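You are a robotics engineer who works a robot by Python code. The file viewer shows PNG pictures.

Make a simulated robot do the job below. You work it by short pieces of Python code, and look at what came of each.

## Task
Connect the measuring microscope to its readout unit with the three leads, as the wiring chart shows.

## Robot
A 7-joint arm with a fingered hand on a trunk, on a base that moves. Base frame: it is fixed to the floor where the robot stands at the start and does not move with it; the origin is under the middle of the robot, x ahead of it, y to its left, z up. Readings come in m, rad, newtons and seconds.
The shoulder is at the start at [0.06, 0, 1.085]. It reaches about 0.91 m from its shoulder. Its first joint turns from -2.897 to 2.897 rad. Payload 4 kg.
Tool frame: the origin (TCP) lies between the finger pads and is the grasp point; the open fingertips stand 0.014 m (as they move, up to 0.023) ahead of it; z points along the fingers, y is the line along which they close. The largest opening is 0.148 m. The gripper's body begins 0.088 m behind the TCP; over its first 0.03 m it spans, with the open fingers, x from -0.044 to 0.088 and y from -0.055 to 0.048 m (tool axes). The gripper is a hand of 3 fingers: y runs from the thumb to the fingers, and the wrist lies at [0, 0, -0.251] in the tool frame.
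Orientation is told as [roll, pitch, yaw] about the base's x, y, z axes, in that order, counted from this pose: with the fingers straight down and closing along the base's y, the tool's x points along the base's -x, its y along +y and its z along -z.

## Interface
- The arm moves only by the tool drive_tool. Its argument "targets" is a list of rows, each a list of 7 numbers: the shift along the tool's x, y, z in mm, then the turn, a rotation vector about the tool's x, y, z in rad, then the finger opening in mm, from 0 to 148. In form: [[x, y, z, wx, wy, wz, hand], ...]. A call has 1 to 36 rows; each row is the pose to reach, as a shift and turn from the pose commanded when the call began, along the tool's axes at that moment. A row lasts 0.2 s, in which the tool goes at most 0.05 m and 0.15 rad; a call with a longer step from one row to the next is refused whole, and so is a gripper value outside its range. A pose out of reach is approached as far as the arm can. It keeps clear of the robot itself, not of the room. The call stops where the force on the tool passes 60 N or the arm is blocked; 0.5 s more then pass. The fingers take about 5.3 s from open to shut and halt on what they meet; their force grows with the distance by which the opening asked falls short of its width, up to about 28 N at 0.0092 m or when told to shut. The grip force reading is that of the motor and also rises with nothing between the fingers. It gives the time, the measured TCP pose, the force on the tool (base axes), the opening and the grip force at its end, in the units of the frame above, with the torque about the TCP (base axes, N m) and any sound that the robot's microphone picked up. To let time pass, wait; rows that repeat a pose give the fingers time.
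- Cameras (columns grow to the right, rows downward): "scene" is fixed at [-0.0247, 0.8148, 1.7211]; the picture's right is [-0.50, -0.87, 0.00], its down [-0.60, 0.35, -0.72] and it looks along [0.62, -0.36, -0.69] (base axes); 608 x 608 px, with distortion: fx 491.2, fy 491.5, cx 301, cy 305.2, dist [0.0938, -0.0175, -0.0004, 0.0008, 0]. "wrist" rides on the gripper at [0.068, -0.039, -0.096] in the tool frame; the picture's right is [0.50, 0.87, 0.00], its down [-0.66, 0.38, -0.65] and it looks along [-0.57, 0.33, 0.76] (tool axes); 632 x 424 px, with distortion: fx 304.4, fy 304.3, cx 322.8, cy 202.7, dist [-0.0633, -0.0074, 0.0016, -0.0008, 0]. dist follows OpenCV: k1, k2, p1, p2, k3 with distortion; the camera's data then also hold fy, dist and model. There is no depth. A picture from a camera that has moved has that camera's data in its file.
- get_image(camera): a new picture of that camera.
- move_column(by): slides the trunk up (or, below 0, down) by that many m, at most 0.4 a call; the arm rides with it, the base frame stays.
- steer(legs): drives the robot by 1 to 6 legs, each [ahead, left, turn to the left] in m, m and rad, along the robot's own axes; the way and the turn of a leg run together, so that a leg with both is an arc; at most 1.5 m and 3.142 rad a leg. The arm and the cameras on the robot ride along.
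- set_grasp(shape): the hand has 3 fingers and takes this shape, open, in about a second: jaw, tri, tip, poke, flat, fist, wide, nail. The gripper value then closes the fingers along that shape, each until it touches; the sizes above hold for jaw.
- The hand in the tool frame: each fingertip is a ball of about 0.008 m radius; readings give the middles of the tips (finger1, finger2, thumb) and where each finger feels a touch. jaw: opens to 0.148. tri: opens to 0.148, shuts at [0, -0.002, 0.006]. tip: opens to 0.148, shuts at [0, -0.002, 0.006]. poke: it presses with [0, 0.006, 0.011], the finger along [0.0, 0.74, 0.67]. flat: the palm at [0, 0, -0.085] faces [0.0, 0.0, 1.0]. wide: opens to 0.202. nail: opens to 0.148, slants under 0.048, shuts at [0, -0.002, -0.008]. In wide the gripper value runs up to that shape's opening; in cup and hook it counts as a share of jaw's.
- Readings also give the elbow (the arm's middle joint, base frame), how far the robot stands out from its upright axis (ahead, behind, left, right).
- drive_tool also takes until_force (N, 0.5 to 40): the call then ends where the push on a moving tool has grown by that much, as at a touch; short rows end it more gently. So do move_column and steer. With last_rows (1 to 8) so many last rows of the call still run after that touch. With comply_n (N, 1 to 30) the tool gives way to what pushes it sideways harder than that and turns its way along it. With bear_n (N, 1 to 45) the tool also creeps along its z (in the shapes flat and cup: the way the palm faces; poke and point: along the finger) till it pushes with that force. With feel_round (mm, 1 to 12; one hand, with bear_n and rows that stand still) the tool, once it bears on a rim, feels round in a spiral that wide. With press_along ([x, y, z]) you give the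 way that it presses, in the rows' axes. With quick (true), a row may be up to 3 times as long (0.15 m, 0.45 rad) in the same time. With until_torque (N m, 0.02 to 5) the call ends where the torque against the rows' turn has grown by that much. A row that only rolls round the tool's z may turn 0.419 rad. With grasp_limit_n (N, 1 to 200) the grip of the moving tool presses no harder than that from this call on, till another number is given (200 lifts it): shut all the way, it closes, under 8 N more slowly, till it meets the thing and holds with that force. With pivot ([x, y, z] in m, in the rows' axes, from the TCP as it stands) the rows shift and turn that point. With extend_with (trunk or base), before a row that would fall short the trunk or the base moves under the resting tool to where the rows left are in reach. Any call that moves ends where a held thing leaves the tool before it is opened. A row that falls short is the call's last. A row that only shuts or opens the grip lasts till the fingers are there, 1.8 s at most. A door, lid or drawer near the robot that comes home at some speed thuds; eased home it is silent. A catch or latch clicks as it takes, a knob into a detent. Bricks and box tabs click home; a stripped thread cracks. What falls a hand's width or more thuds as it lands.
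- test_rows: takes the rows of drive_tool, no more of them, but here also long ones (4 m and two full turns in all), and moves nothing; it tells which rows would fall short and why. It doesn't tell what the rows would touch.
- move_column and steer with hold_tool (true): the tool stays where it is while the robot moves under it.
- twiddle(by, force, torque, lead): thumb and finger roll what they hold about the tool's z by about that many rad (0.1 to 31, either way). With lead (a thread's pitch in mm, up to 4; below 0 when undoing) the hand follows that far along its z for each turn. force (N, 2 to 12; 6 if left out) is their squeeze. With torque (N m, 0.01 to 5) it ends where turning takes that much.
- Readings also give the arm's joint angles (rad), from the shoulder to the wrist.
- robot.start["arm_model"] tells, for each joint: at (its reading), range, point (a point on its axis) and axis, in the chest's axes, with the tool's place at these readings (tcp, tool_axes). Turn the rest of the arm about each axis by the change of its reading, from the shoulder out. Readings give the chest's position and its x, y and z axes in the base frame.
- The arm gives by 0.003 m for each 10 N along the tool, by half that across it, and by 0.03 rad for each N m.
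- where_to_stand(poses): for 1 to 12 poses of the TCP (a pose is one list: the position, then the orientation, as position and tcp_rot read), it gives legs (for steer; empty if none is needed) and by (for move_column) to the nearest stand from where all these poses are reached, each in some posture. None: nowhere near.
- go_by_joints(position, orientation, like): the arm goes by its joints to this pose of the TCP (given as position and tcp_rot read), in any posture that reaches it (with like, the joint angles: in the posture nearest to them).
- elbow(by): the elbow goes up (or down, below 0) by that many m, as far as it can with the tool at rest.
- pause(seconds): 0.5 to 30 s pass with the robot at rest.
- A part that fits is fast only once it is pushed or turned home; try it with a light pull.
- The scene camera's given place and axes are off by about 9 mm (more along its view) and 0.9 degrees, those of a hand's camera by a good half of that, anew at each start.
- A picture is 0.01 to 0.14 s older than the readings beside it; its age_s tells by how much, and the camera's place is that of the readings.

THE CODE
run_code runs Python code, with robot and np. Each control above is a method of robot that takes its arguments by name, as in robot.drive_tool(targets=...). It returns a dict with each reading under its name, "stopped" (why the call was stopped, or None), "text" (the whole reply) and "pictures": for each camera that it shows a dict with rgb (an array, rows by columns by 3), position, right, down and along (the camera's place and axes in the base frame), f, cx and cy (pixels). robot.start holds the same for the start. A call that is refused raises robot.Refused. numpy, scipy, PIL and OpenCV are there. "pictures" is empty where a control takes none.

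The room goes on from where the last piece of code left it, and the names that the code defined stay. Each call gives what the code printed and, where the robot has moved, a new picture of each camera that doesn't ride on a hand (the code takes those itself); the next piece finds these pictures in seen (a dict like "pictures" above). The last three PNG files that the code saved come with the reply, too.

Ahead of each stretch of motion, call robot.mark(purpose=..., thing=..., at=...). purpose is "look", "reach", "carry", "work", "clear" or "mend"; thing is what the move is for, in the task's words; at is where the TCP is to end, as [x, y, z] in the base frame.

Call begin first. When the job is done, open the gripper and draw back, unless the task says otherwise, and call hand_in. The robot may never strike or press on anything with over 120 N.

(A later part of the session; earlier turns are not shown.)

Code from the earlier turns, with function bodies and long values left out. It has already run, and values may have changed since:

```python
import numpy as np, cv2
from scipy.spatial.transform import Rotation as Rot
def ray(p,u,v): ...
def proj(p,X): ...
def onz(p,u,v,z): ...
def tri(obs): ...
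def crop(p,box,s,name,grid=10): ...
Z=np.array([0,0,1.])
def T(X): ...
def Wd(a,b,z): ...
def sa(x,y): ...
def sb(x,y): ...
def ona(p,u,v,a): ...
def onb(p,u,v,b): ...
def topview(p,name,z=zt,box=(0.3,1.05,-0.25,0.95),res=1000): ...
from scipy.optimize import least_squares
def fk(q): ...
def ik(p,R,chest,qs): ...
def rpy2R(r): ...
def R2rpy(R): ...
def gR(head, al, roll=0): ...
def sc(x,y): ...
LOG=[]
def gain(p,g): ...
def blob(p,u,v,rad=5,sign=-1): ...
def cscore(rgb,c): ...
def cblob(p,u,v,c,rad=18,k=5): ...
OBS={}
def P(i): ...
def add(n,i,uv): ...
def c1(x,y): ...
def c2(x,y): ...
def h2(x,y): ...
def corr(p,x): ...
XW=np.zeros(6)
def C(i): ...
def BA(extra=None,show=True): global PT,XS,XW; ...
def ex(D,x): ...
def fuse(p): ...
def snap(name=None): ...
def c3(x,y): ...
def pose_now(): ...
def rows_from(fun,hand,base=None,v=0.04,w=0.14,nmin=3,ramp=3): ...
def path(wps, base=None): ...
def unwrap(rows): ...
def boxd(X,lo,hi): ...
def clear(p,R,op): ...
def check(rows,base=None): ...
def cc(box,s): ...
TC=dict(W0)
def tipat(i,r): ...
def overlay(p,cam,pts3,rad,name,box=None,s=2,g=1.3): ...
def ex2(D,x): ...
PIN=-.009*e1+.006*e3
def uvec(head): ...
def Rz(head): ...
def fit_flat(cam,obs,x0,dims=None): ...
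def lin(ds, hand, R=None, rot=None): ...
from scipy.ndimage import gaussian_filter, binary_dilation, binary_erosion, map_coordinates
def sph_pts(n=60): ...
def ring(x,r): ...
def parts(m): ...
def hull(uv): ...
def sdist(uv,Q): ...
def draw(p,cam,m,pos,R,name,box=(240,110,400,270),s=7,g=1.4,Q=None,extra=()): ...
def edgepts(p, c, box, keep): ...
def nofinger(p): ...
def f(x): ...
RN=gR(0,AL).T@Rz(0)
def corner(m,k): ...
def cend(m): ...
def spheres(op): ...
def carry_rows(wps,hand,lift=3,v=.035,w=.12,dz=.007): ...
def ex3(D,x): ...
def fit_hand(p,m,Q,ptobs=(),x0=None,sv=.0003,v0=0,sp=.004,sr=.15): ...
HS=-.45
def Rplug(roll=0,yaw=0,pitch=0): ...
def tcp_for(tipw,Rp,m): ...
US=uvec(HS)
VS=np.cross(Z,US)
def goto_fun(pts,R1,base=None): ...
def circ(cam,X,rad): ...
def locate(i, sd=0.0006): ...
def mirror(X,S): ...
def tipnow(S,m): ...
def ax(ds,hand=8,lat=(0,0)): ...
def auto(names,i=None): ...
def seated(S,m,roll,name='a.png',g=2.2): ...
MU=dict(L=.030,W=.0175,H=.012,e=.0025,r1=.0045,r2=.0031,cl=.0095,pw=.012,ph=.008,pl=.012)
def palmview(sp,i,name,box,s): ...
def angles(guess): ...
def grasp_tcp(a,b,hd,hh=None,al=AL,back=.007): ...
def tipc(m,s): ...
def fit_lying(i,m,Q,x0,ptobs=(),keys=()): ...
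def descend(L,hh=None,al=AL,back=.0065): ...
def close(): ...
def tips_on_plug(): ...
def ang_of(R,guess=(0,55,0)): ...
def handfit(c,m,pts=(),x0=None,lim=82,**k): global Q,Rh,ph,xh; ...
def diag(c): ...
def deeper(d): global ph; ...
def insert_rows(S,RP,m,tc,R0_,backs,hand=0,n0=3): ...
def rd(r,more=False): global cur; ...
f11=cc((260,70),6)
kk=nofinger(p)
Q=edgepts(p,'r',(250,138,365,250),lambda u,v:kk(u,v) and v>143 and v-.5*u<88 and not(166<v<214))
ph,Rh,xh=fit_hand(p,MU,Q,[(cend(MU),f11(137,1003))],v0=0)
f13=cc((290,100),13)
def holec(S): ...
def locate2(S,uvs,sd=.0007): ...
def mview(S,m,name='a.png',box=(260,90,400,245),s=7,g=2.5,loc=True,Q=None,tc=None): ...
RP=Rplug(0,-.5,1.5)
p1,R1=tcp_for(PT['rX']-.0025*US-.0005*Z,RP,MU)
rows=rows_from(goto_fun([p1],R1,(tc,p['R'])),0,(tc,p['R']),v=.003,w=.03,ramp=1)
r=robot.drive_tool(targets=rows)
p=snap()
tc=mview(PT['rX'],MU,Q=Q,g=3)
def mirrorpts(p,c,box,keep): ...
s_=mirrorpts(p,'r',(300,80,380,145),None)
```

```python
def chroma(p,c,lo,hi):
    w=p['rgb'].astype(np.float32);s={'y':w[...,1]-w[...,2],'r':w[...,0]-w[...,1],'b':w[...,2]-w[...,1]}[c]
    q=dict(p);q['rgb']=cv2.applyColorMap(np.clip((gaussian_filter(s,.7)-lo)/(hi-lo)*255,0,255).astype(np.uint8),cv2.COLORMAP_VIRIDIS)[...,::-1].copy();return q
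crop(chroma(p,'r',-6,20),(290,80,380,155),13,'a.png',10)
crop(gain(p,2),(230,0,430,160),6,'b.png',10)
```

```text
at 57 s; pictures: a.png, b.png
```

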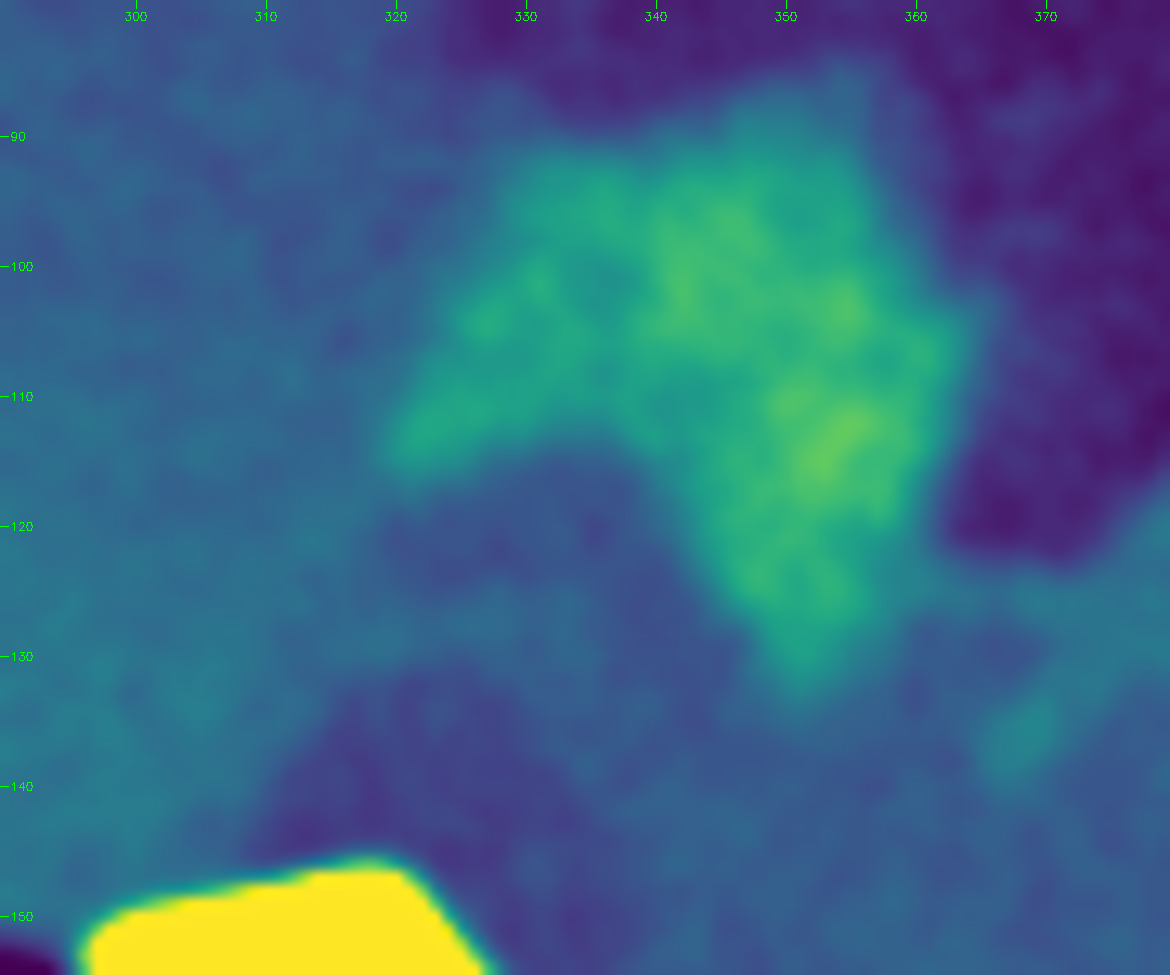

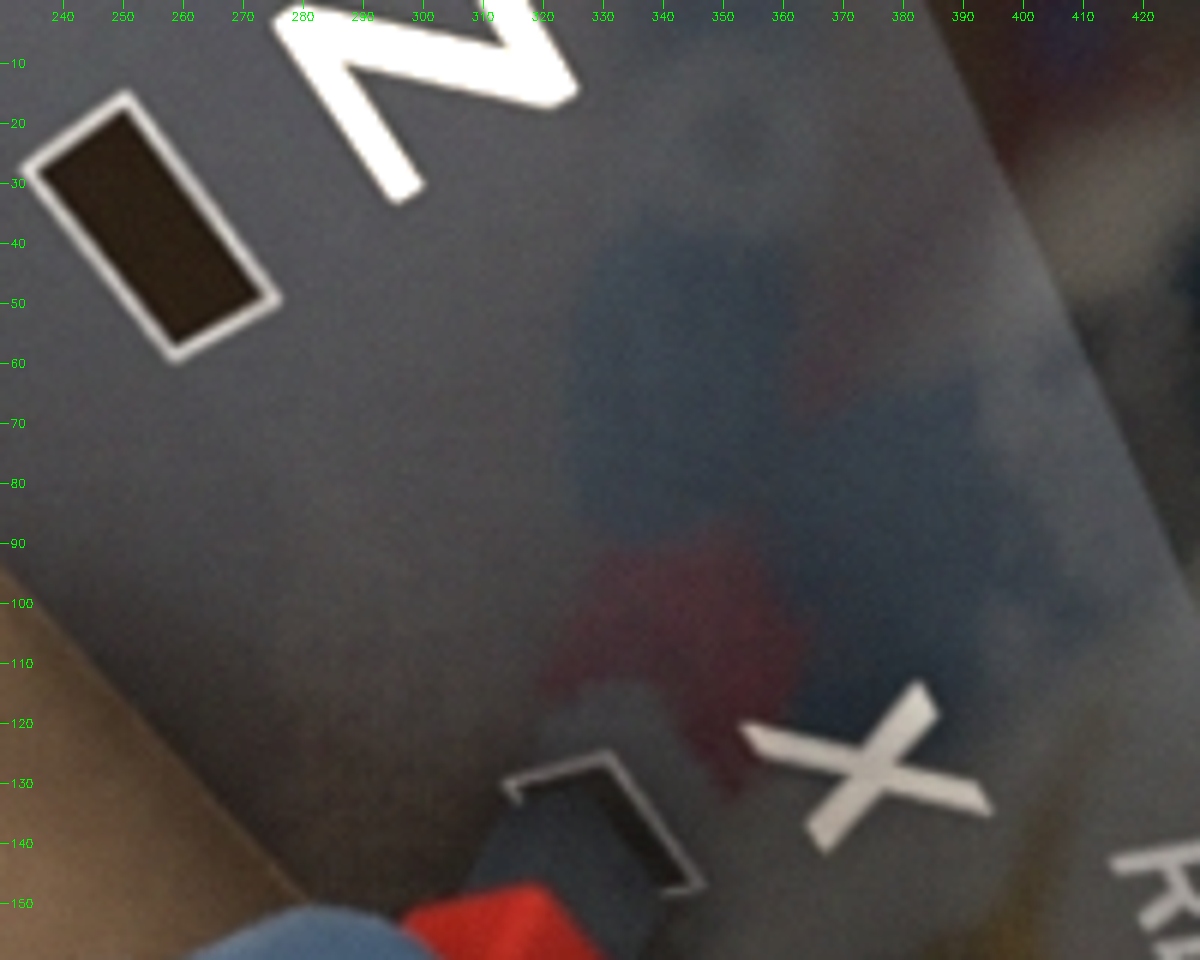

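```python
def joint(S,m,Q,ptobs,marks,frames,Mb=None,Mp=None,v0=0,sv=.0005,**kw):
    global ph,Rh,xh
    i=len(LOG)-1;p=LOG[i];cam=corr(TC,XW);b,c,pin=parts(m)
    def pose(x): return PIN+RN@(x[:3]+[.007,0,0]),RN@Rot.from_rotvec(x[3:6]*10).as_matrix()
    def f(x):
        pos,R=pose(x);cw=C(i);cw['position']=cw['position']+x[7:10]
        res=[(np.minimum(sdist(proj(cam,b@R.T+pos),Q),sdist(proj(cam,c@R.T+pos),Q))-x[6]*1000)/.8,[((RN.T@(pos-.005*R[:,0]-PIN))[1]-v0)/sv,x[6]*1000/.7,x[3]*10/.03],x[7:10]/.0008]
        for X,uv in ptobs: res.append((proj(cam,pos+R@np.array(X))[0]-uv)/.6)
        for X,uv in marks: res.append((proj(cw,X)[0]-uv)/.4)
        for S_,uvs in frames: res.append(((proj(cw,holec(S_)[:len(uvs)])-uvs)/.5).ravel())
        for X,M in((b,Mb),(pin,Mp)):
            if M is not None: res.append(sdist(proj(cw,mirror((X@R.T+pos)@p['R'].T+p['tcp']+x[7:10],S+.0005*US)),np.array(M))/.7)
        return np.concatenate(res)
    s=least_squares(f,np.r_[xh[:7],0,0,0],x_scale=.001,loss='soft_l1');ph,Rh=pose(s.x);xh=s.x[:7]
    print('in hand',(s.x[:3]*1000).round(1),np.degrees(s.x[3:6]*10).round(1),'bias',round(s.x[6]*1000,1),'tcp shift',(T(s.x[7:10])*1000).round(1),'cost',round(s.cost,1),len(s.fun))
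    tips_on_plug();return mview(S,m,Q=Q,tc=p['tcp']+s.x[7:10],**kw)
for i in(10,17,18): OBS['qX'].pop(i,None)
fm=cc((290,80),13);fz=cc((230,0),6);fa=cc((260,90),7)
Q=edgepts(p,'r',(250,138,365,250),lambda u,v:nofinger_(u,v) and v>143 and v-.5*u<88 and not(166<v<214)) if (nofinger_:=nofinger(p)) else None
tc=joint(PT['rX'],MU,Q,[(cend(MU),fa(160,1033))],[(PT['qX'],fz(876,768))],[(PT['rX'],[f13(315,400),f13(535,338),f13(738,618)]),(PT['rZ'],[fz(28,170),fz(125,98),fz(273,298),fz(176,355)])],
 [fm(*q) for q in[(385,440),(415,360),(450,285),(485,200),(400,485),(880,600),(915,510),(950,420),(840,670),(805,705)]],[fm(*q) for q in[(500,450),(560,435),(640,455),(680,520),(720,590)]],g=3)
```

```text
in hand [-0.3 -0.6 -2.9] [0.6 9.7 6.8] bias -0.3 tcp shift [ 1.1 -0.2  1.1] cost 20.6 92
tips on plug [[-8.8, 1.5, 14.6], [-8.5, -11.7, 5.7], [-6.5, 13.7, 3.8]]
tip-hole [ 0.3 -0.3 -2. ] roll,pitch,yaw [ 0.4 -1.6  1.8]
at 57 s; pictures: a.png
```

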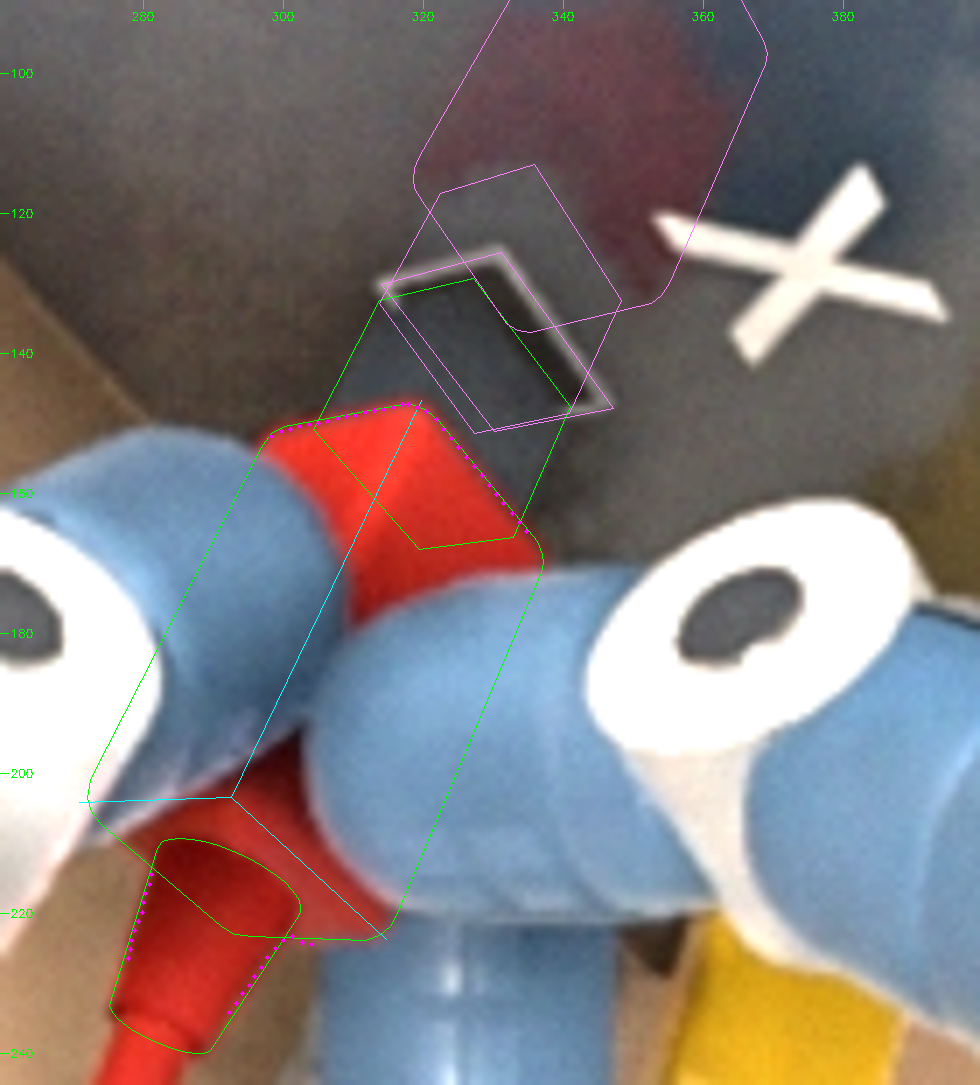

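```python
RP=Rplug(0,0,0)
rows=insert_rows(PT['rX']-.0002*Z,RP,MU,tc,p['R'],np.r_[.0007,np.arange(0,-.0141,-.0011)],n0=2);print(len(rows));check(rows);t=robot.test_rows(targets=rows)['text'];print(t)
if t.startswith('every'):
    robot.mark(purpose='work',thing='push red plug home in readout X socket',at=list(tcp_for(PT['rX']+.011*US,RP,MU)[0]))
    r=robot.drive_tool(targets=rows,until_force=9);rd(r);p=snap()
    tc=mview(PT['rX'],MU,loc=False,g=3);tips_on_plug()
    crop(gain(p,2.5),(210,0,430,250),5,'b.png',10)
```

```text
15
clearance {'table': (0.03, 12, 0), 'chart': (0.0083, 65, 0), 'readout': (0.0096, 5, 14), 'micro': (0.1168, 147, 14)}
every row is in reach
fingertips at the last pose, as now bent (base frame): [[0.712, 0.455, 0.912], [0.715, 0.442, 0.903], [0.712, 0.467, 0.902]]
t 58.8 stop stopped in row 8: the force on the tool changed by as much as was asked; the commanded pose now lies on the row's line, as far along as the tool got T [0.7701 0.3196 0.91  ] F(a,b,z) [-3.9 -0.3  0.3] tq [-0.03, 0.03, -0.02] w 0.0186 gf 28.2
   fingertips: [[-0.0006, 0.0008, -0.0015], [-0.0114, 0.0087, 0.0042], [-0.0005, -0.0144, 0.0042]]
   touch: [[-0.0043, 0.0006, 0.0061], [-0.0087, 0.0056, 0.0037], [-0.0013, -0.0103, 0.0037]]
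   joint angles: [0.641, 0.703, 1.278, 1.997, -2.124, 0.827, 2.866]
pic 19
tip-hole [-1.   0.2 -0.7] roll,pitch,yaw [-0.2  0.3  0.1]
tips on plug [[-9.5, 0.8, 13.1], [-8.5, -11.7, 5.7], [-6.5, 13.7, 3.8]]
at 59 s; pictures: scene, a.png, b.png
```

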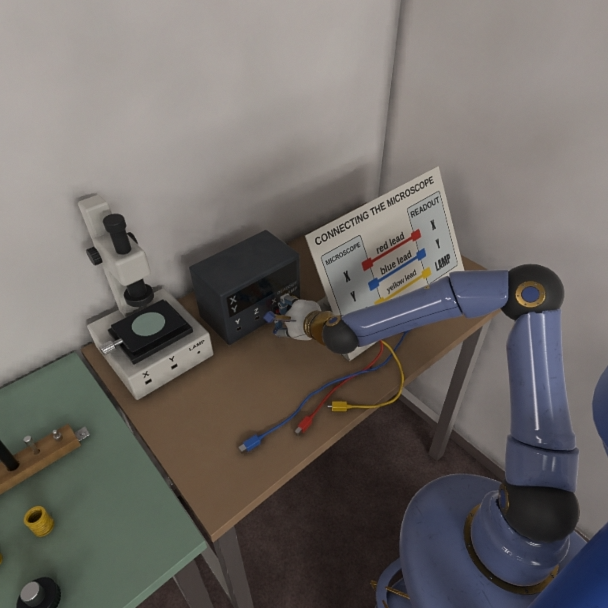

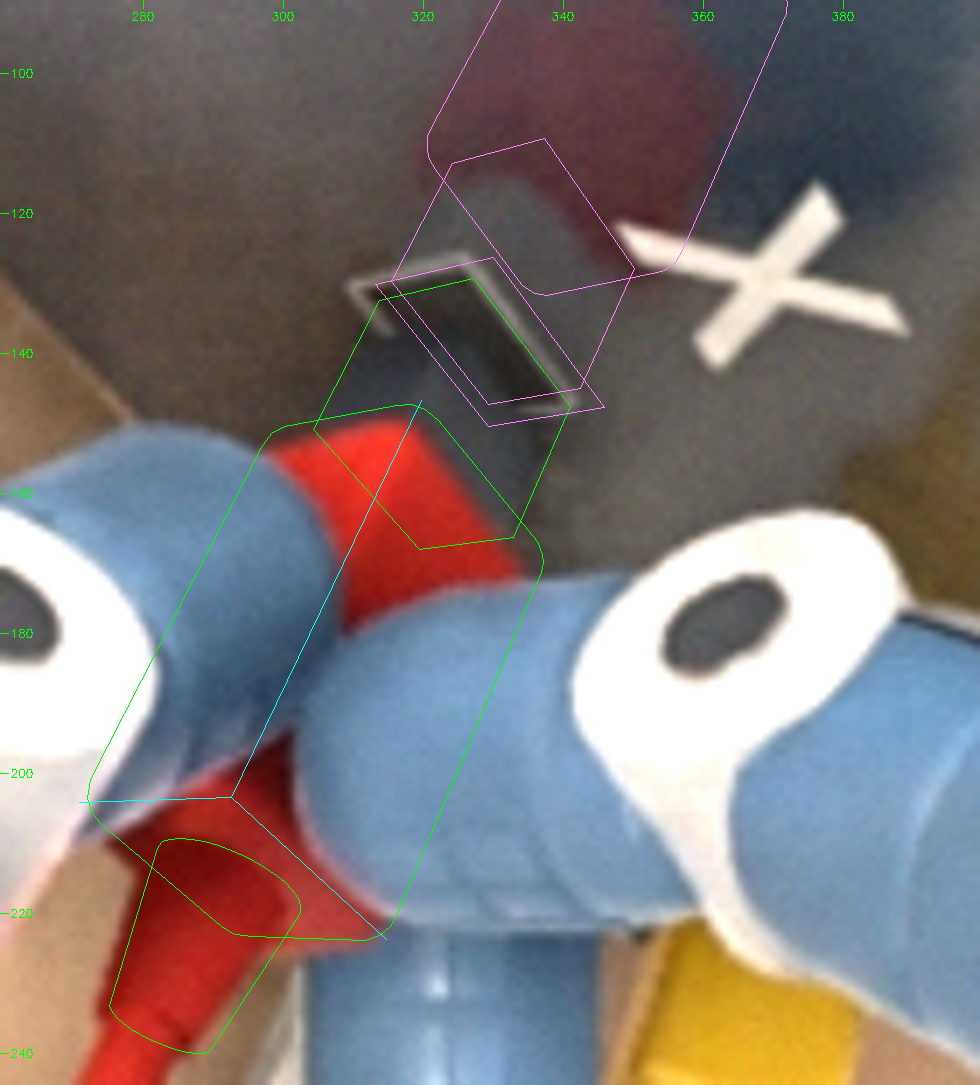

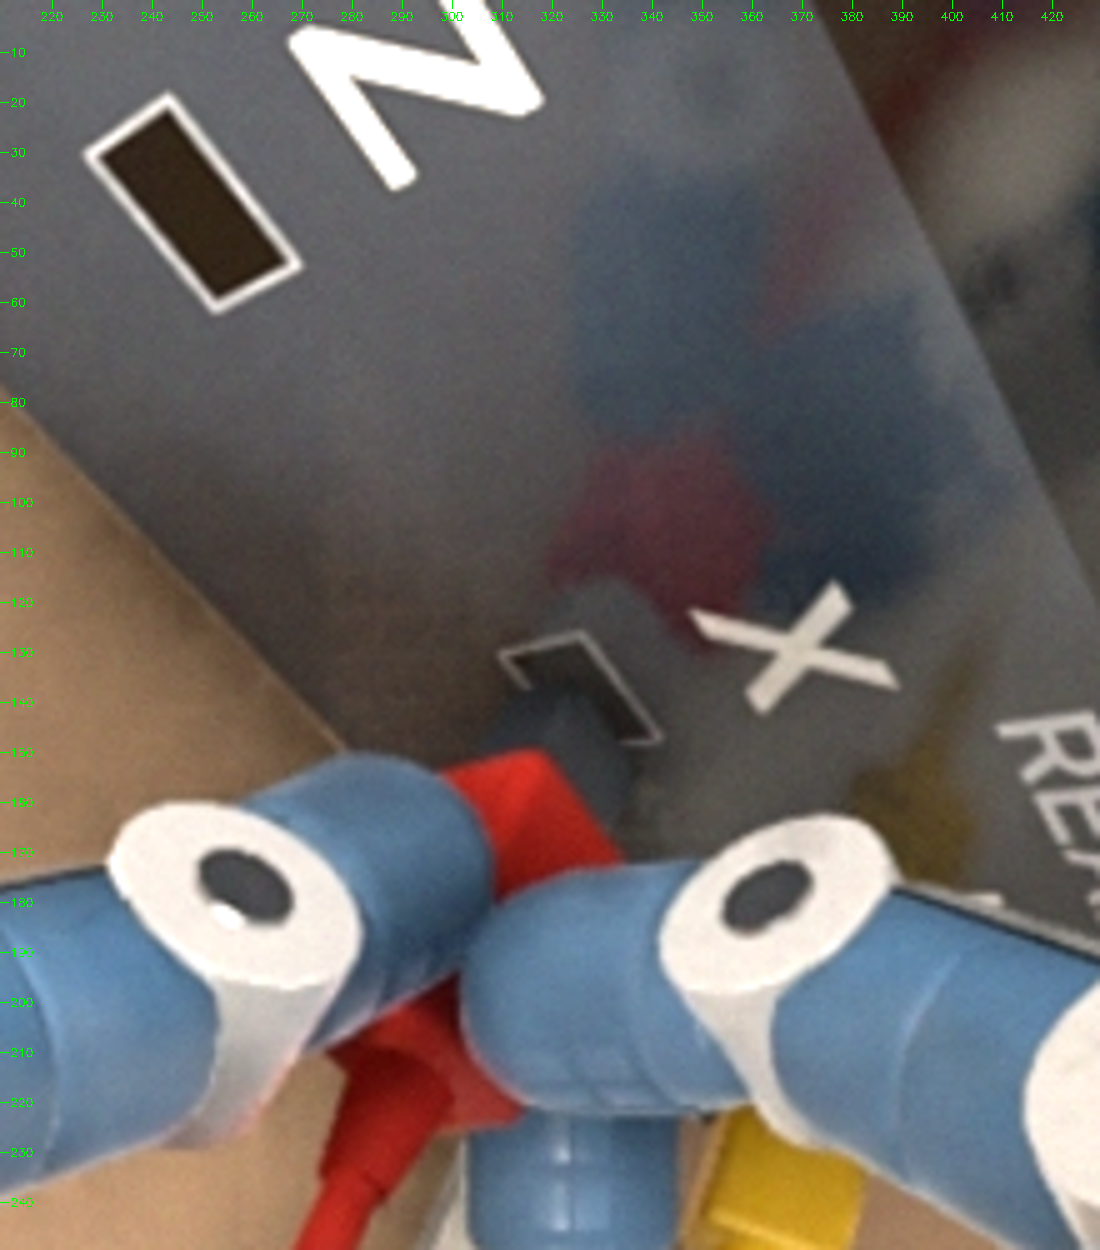

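```python
robot.mark(purpose='mend',thing='red plug caught on the rim of readout X socket',at=list(p['tcp']-.004*US))
r=robot.drive_tool(targets=ax([-2.5,-5],0));rd(r);p=snap()
handfit('r',MU,lim=86);tc=mview(PT['rX'],MU,loc=False,g=3,Q=Q,name='d.png')
crop(chroma(p,'r',-6,20),(290,70,390,155),12,'a.png',10)
crop(gain(p,2.5),(210,0,430,250),5,'b.png',10)
crop(gain(p,4),(290,100,390,175),12,'c.png',10)
```

```text
t 59.5 stop None T [0.7663 0.3185 0.9099] F(a,b,z) [0.2 0.7 0.2] tq [-0.01, -0.01, -0.01] w 0.0185 gf 20.2
   fingertips: [[0.0015, 0.0014, -0.0006], [-0.0114, 0.0087, 0.0042], [-0.0005, -0.0144, 0.0042]]
   touch: [[-0.0039, 0.0012, 0.006], [-0.0083, 0.0056, 0.0035], [-0.0018, -0.0104, 0.004]]
   joint angles: [0.651, 0.696, 1.285, 2.016, -2.133, 0.831, 2.883]
pic 20
shift mm [-1.3  0.3 -1.8] roll,pitch(down+),yaw deg [ 0.  12.5  2.9] sd [0.3 0.3 0.5] [1.2 1.3 0.9] bias -0.74 cost 46.1 64 tip [31.3  1.6 -7.5]
tips on plug [[-7.3, -0.5, 13.3], [-6.8, -13.2, 4.4], [-6.4, 12.3, 2.6]]
tip-hole [-5.5 -1.2 -1.9] roll,pitch,yaw [-0.3  3.  -3.6]
at 60 s; pictures: scene, a.png, b.png, c.png
```

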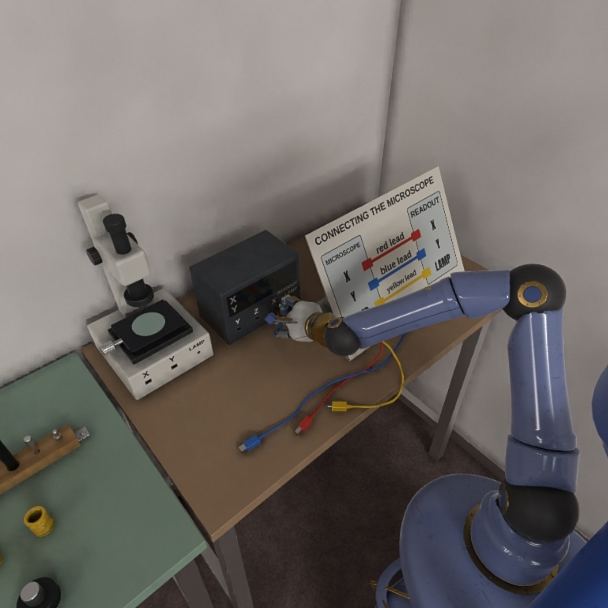

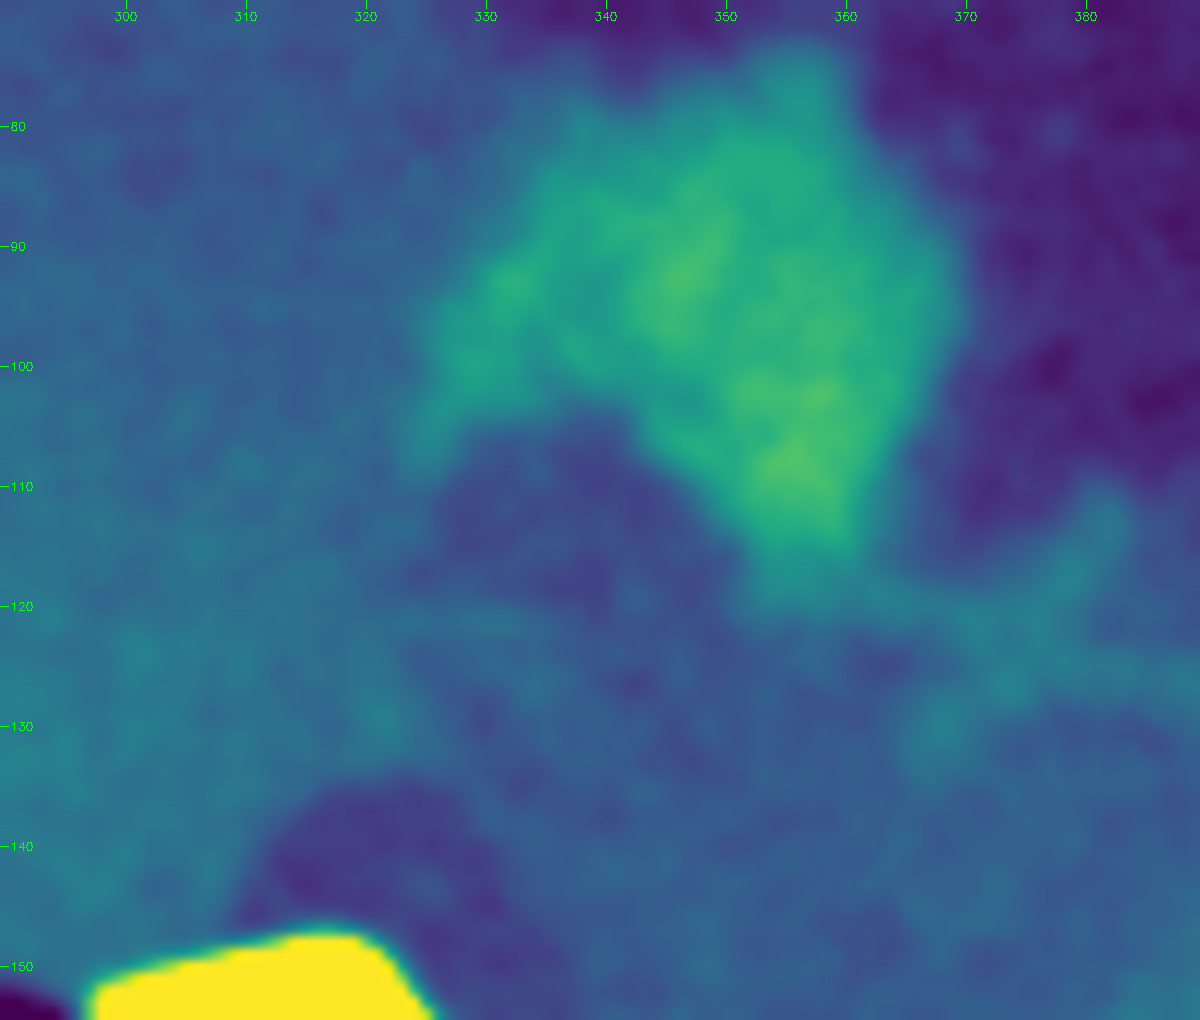

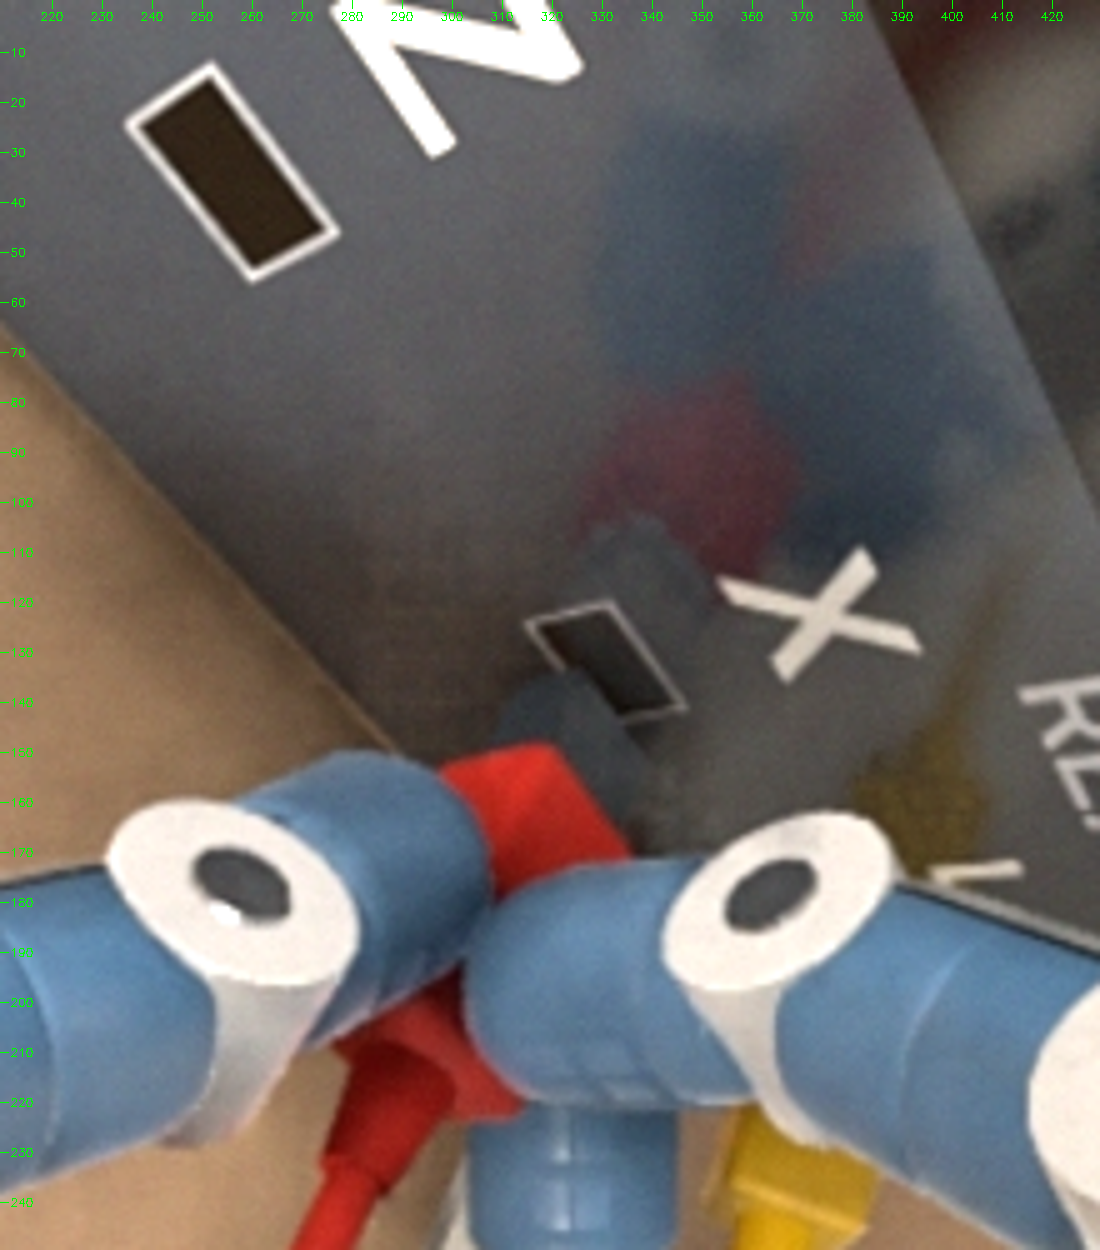

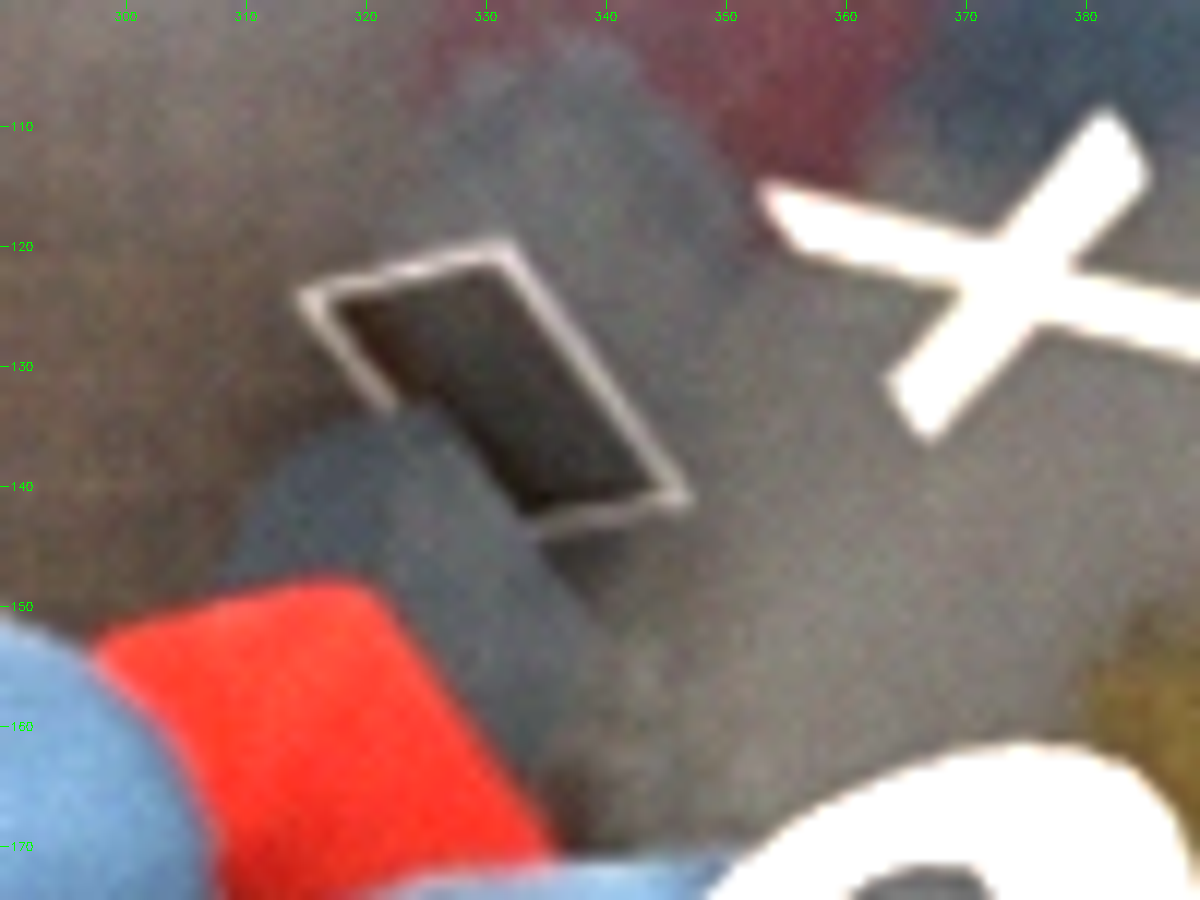

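```python
fm=cc((290,70),12);fz=cc((210,0),5);fh=cc((290,100),12)
def plugQ(c,lim=88):
    p=LOG[-1];k=nofinger(p)
    return edgepts(p,c,(250,138,365,250),lambda u,v:k(u,v) and v>142 and v-.5*u<lim and not(165<v<214) and not(u>309 and 200<v<220.5))
Q=plugQ('r')
tc=joint(PT['rX'],MU,Q,[(cend(MU),fz(354,1182))],[(PT['qX'],fz(825,616))],[(PT['rX'],[fh(308,298),fh(502,248),fh(682,500)]),(PT['rZ'],[fz(130,124),fz(211,67),fz(334,232),fz(253,277)])],
 [fm(*q) for q in[(400,440),(420,330),(470,255),(515,185),(420,485),(865,560),(900,475),(935,390),(830,610)]],[fm(*q) for q in[(500,425),(570,410),(635,440),(690,490),(735,545)]],g=3)
print(T(tc))
```

```text
in hand [-0.2 -1.1 -4. ] [-1.   9.5  5.1] bias -0.4 tcp shift [0.8 0.  0.5] cost 25.2 87
tips on plug [[-7.8, 1.0, 15.6], [-8.3, -11.6, 6.4], [-7.1, 13.9, 5.2]]
tip-hole [-3.4 -1.8 -1.9] roll,pitch,yaw [-1.6  0.1 -1.5]
[0.7676 0.3188 0.9097]
at 60 s; pictures: a.png
```

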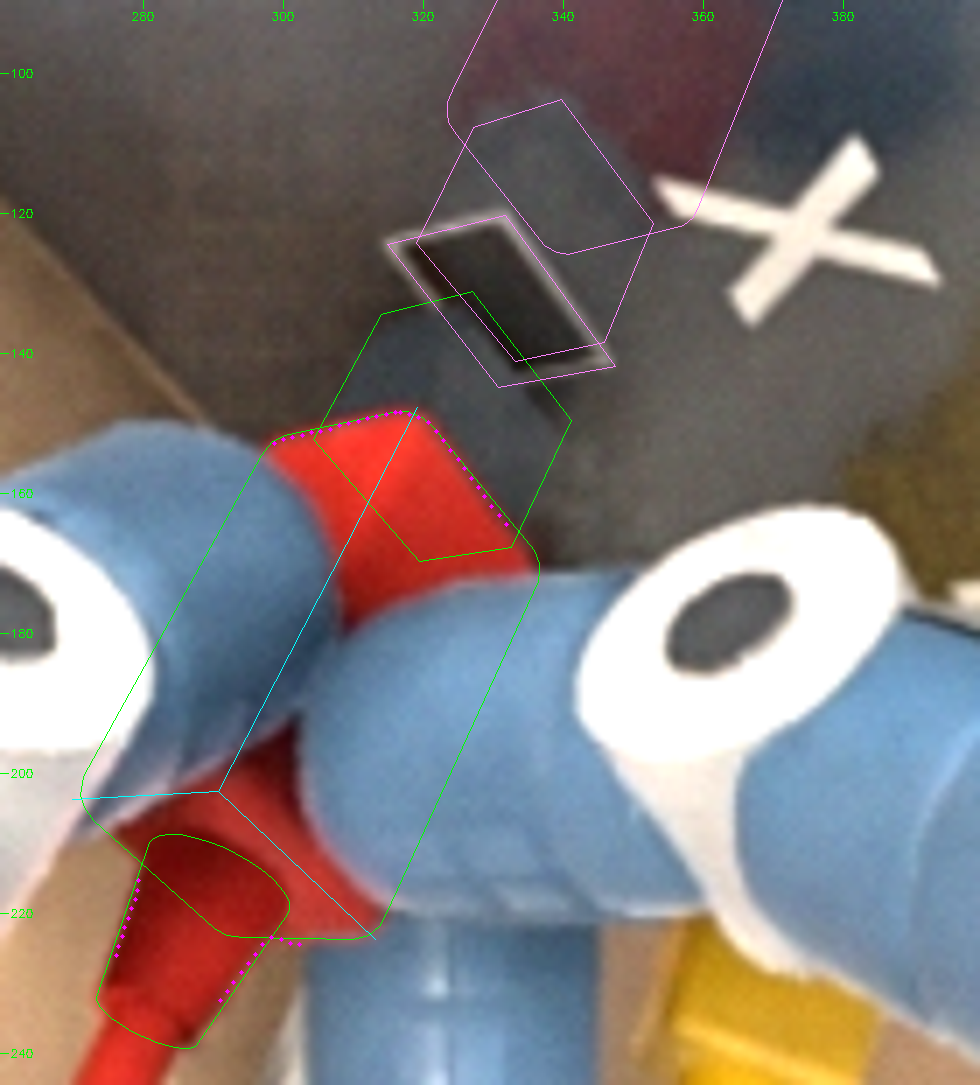

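```python
def joint(S,m,Q,ptobs,marks,frames,Mb=None,Mp=None,Qp=None,v0=0,sv=.0005,mo=.0003,**kw):
    global ph,Rh,xh
    i=len(LOG)-1;p=LOG[i];cam=corr(TC,XW);b,c,pin=parts(m)
    def pose(x): return PIN+RN@(x[:3]+[.007,0,0]),RN@Rot.from_rotvec(x[3:6]*10).as_matrix()
    def f(x):
        pos,R=pose(x);cw=C(i);cw['position']=cw['position']+x[7:10]
        res=[(np.minimum(sdist(proj(cam,b@R.T+pos),Q),sdist(proj(cam,c@R.T+pos),Q))-x[6]*1000)/.8,[((RN.T@(pos-.005*R[:,0]-PIN))[1]-v0)/sv,x[6]*1000/.7,x[3]*10/.03],x[7:10]/.0008]
        if Qp is not None: res.append((sdist(proj(cam,pin@R.T+pos),np.array(Qp))+.3)/.5)
        for X,uv in ptobs: res.append((proj(cam,pos+R@np.array(X))[0]-uv)/.6)
        for X,uv in marks: res.append((proj(cw,X)[0]-uv)/.4)
        for S_,uvs in frames: res.append(((proj(cw,holec(S_)[:len(uvs)])-uvs)/.5).ravel())
        for X,M in((b,Mb),(pin,Mp)):
            if M is not None: res.append(sdist(proj(cw,mirror((X@R.T+pos)@p['R'].T+p['tcp']+x[7:10],S+mo*US)),np.array(M))/.9)
        return np.concatenate(res)
    s=least_squares(f,np.r_[xh[:7],0,0,0],x_scale=.001,loss='soft_l1');ph,Rh=pose(s.x);xh=s.x[:7]
    print('in hand',(s.x[:3]*1000).round(1),np.degrees(s.x[3:6]*10).round(1),'bias',round(s.x[6]*1000,1),'tcp shift',(T(s.x[7:10])*1000).round(1),'cost',round(s.cost,1),len(s.fun))
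    tips_on_plug();return mview(S,m,Q=Q if Qp is None else np.r_[Q,Qp],tc=p['tcp']+s.x[7:10],**kw)
tc=joint(PT['rX'],MU,Q,[(cend(MU),fz(354,1182))],[(PT['qX'],fz(825,616))],[(PT['rX'],[fh(308,298),fh(502,248),fh(682,500)]),(PT['rZ'],[fz(130,124),fz(211,67),fz(334,232),fz(253,277)])],
 [fm(*q) for q in[(400,440),(420,330),(470,255),(515,185),(420,485),(865,560),(900,475),(935,390),(830,610)]],[fm(*q) for q in[(500,425),(570,410),(635,440),(690,490),(735,545)]],
 [fh(*q) for q in[(238,535),(275,470),(340,420),(400,409),(470,445),(520,515),(570,590)]],g=3)
```

```text
in hand [-0.5 -0.7 -3.3] [-0.3 12.6  2.8] bias -0.3 tcp shift [0.7 0.1 0.6] cost 24.1 94
tips on plug [[-8.3, 0.4, 14.6], [-7.8, -12.3, 5.6], [-7.4, 13.2, 4.0]]
tip-hole [-4.  -2.2 -2.6] roll,pitch,yaw [-0.6  3.1 -3.7]
at 60 s; pictures: a.png
```

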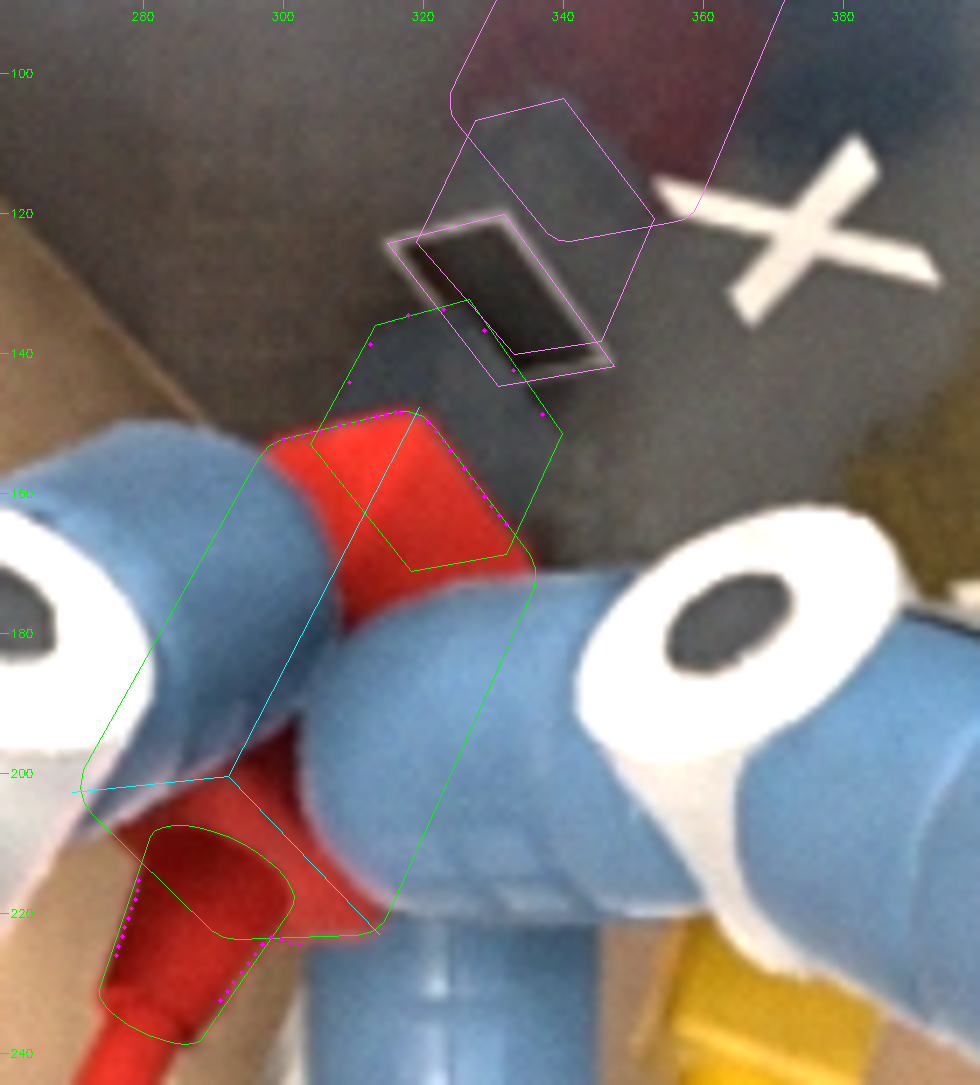

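```python
def locate_frames(Ss,m,sign=1,sd=.0009):
    i=len(LOG)-1;p=LOG[i];g=gaussian_filter(p['rgb'].astype(float).mean(2),.6)*sign;x=np.zeros(3);cam=corr(TC,XW)
    occ=[proj(cam,X@Rh.T+ph) for X in parts(m)]
    P3=[];D3=[]
    for S in Ss:
        H=holec(S)
        for k in range(4):
            for s in np.linspace(.2,.8,7): P3.append(H[k]*(1-s)+H[(k+1)%4]*s);D3.append(H[(k+1)%4]-H[k])
    P3=np.array(P3);D3=np.array(D3)
    def pr(x,X):
        c=C(i);c['position']=c['position']+x;return proj(c,X)
    uv=pr(x,P3);d=pr(x,P3+.05*D3)-uv;d/=np.linalg.norm(d,axis=1)[:,None];n=d[:,::-1]*[1,-1]
    smp=lambda U:map_coordinates(g,[U[...,1],U[...,0]],order=1,mode='nearest')
    ok=(np.min([sdist(o,uv) for o in occ],0)>1)&(uv[:,1]>6)
    best=max(((np.clip(2*smp(u_)-smp(u_+2.2*n)-smp(u_-2.2*n),-10,40)[ok].sum(),a,b) for a in np.arange(-3,3.1,.4) for b in np.arange(-3,3.1,.4) for u_ in[pr((a*C(i)['right']+b*C(i)['down'])/1000,P3)]))
    x=(best[1]*C(i)['right']+best[2]*C(i)['down'])/1000
    for it in range(2):
        uv=pr(x,P3);ok=(np.min([sdist(o,uv) for o in occ],0)>1)&(uv[:,1]>6);ts=np.arange(-2.5,2.51,.1)
        prof=map_coordinates(g,[(uv[:,1:2]+ts*n[:,1:2]),(uv[:,0:1]+ts*n[:,0:1])],order=3,mode='nearest');t=ts[prof.argmax(1)];ok&=abs(t)<2.3;tg=uv+t[:,None]*n
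        s=least_squares(lambda x:np.r_[((pr(x,P3)-tg)*n).sum(1)[ok]/.6,x/sd],x,x_scale=.001,loss='soft_l1');x=s.x
    print('frames: shift',(T(x)*1000).round(1),'n',ok.sum(),'cost',round(s.cost,1));return p['tcp']+x
print(T(locate_frames([PT['rX'],PT['rZ']],MU)),T(tc))
RP=Rplug(0,-1.5,1.2);p1,R1=tcp_for(PT['rX']-.003*US+.0002*Z,RP,MU)
rows=rows_from(goto_fun([p1],R1,(tc,p['R'])),0,(tc,p['R']),v=.003,w=.03,ramp=1,nmin=2);check(rows)
robot.mark(purpose='work',thing='line up red plug with readout X socket',at=list(p1))
r=robot.drive_tool(targets=rows);rd(r);p=snap()
tc=mview(PT['rX'],MU,tc=locate_frames([PT['rX'],PT['rZ']],MU),g=3)
```

```text
frames: shift [0.1 0.3 1.3] n 50 cost 2.7
[0.7669 0.3191 0.9105] [0.7675 0.3189 0.9098]
clearance {'table': (0.0321, 12, 0), 'chart': (0.0058, 65, 1), 'readout': (0.0261, 6, 1), 'micro': (0.1307, 147, 0)}
t 60.3 stop None T [0.7669 0.3203 0.9113] F(a,b,z) [ 0.7 -0.7 -0.9] tq [0.02, -0.02, 0.01] w 0.0182 gf 19.8
   fingertips: [[0.0015, 0.0014, -0.0006], [-0.0114, 0.0087, 0.0042], [-0.0005, -0.0144, 0.0042]]
   touch: [[-0.0038, 0.0013, 0.006], [-0.0088, 0.0041, 0.0039], [-0.0017, -0.0103, 0.004]]
   joint angles: [0.705, 0.764, 1.354, 2.039, -2.21, 0.853, 2.876]
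pic 21
frames: shift [-0.1 -0.2  0.7] n 45 cost 1.9
tip-hole [-4.   0.1  0.4] roll,pitch,yaw [ 0.2  1.5 -1.9]
at 60 s; pictures: scene, a.png
```

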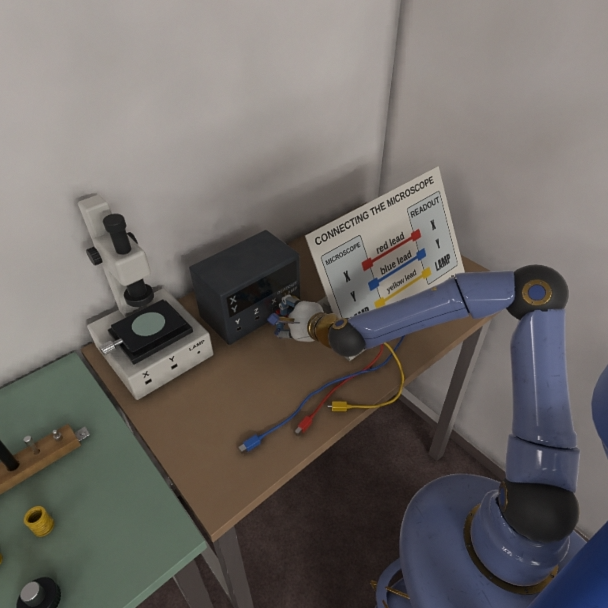

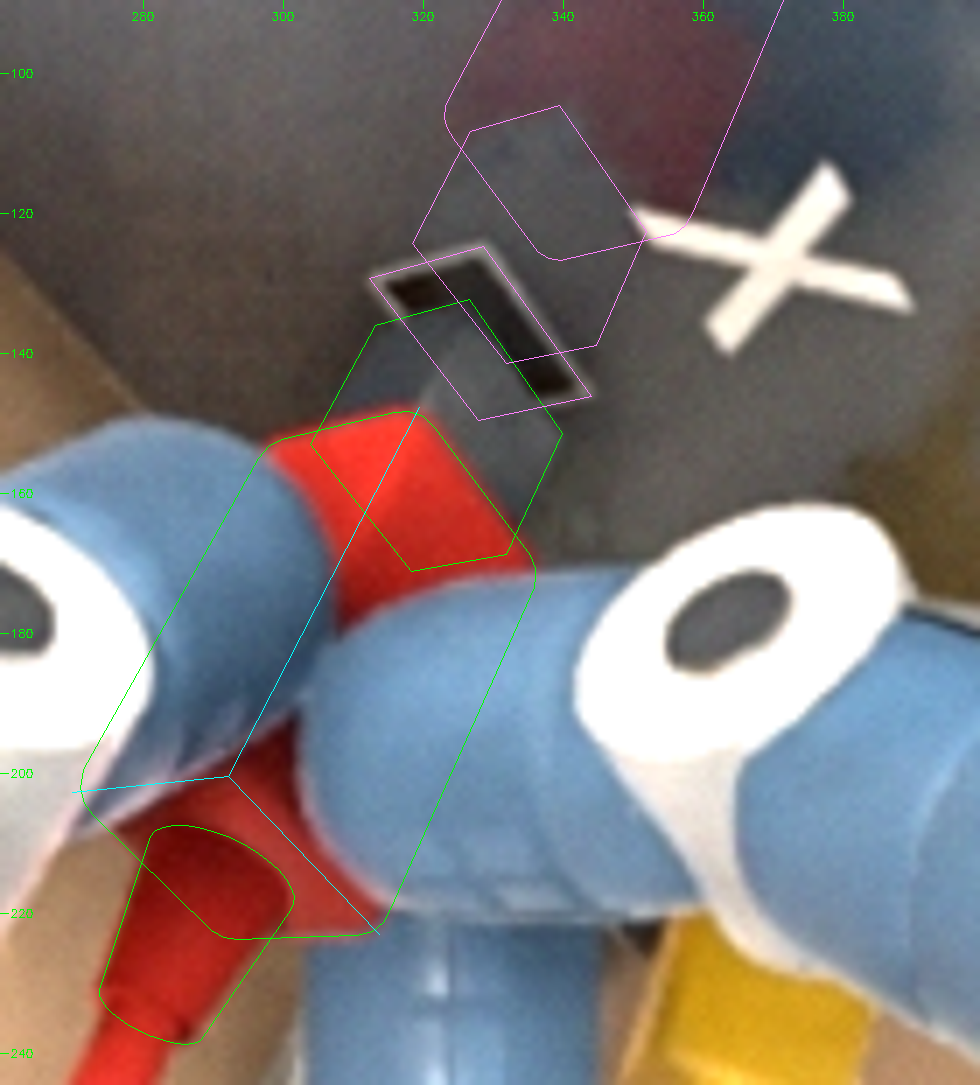

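```python
robot.mark(purpose='work',thing='push red plug home in readout X socket',at=list(tcp_for(PT['rX']+.011*US,RP,MU)[0]))
r=robot.drive_tool(targets=ax(np.arange(1.2,19,1.2),0),until_force=8);rd(r);p=snap()
tc=mview(PT['rX'],MU,tc=locate_frames([PT['rX'],PT['rZ']],MU),g=3)
crop(gain(p,4),(280,110,380,185),12,'c.png',10)
```

```text
t 63.3 stop stopped in row 12: the force on the tool changed by as much as was asked; the commanded pose now lies on the row's line, as far along as the tool got T [0.7752 0.3196 0.9131] F(a,b,z) [-2.3  0.6 -0.2] tq [-0.01, 0.04, -0.01] w 0.0186 gf 28.2
   fingertips: [[-0.0011, 0.0019, -0.0022], [-0.0114, 0.0087, 0.0042], [-0.0005, -0.0144, 0.0042]]
   touch: [[-0.0035, 0.0012, 0.0057], [-0.0086, 0.0054, 0.0042], [-0.0015, -0.0106, 0.0037]]
   joint angles: [0.709, 0.883, 1.422, 2.007, -2.231, 0.937, 2.775]
pic 22
frames: shift [ 0.5 -0.1  0.5] n 30 cost 1.7
tip-hole [5.8 0.4 1.9] roll,pitch,yaw [ 0.   1.1 -1.8]
at 63 s; pictures: scene, a.png, c.png
```

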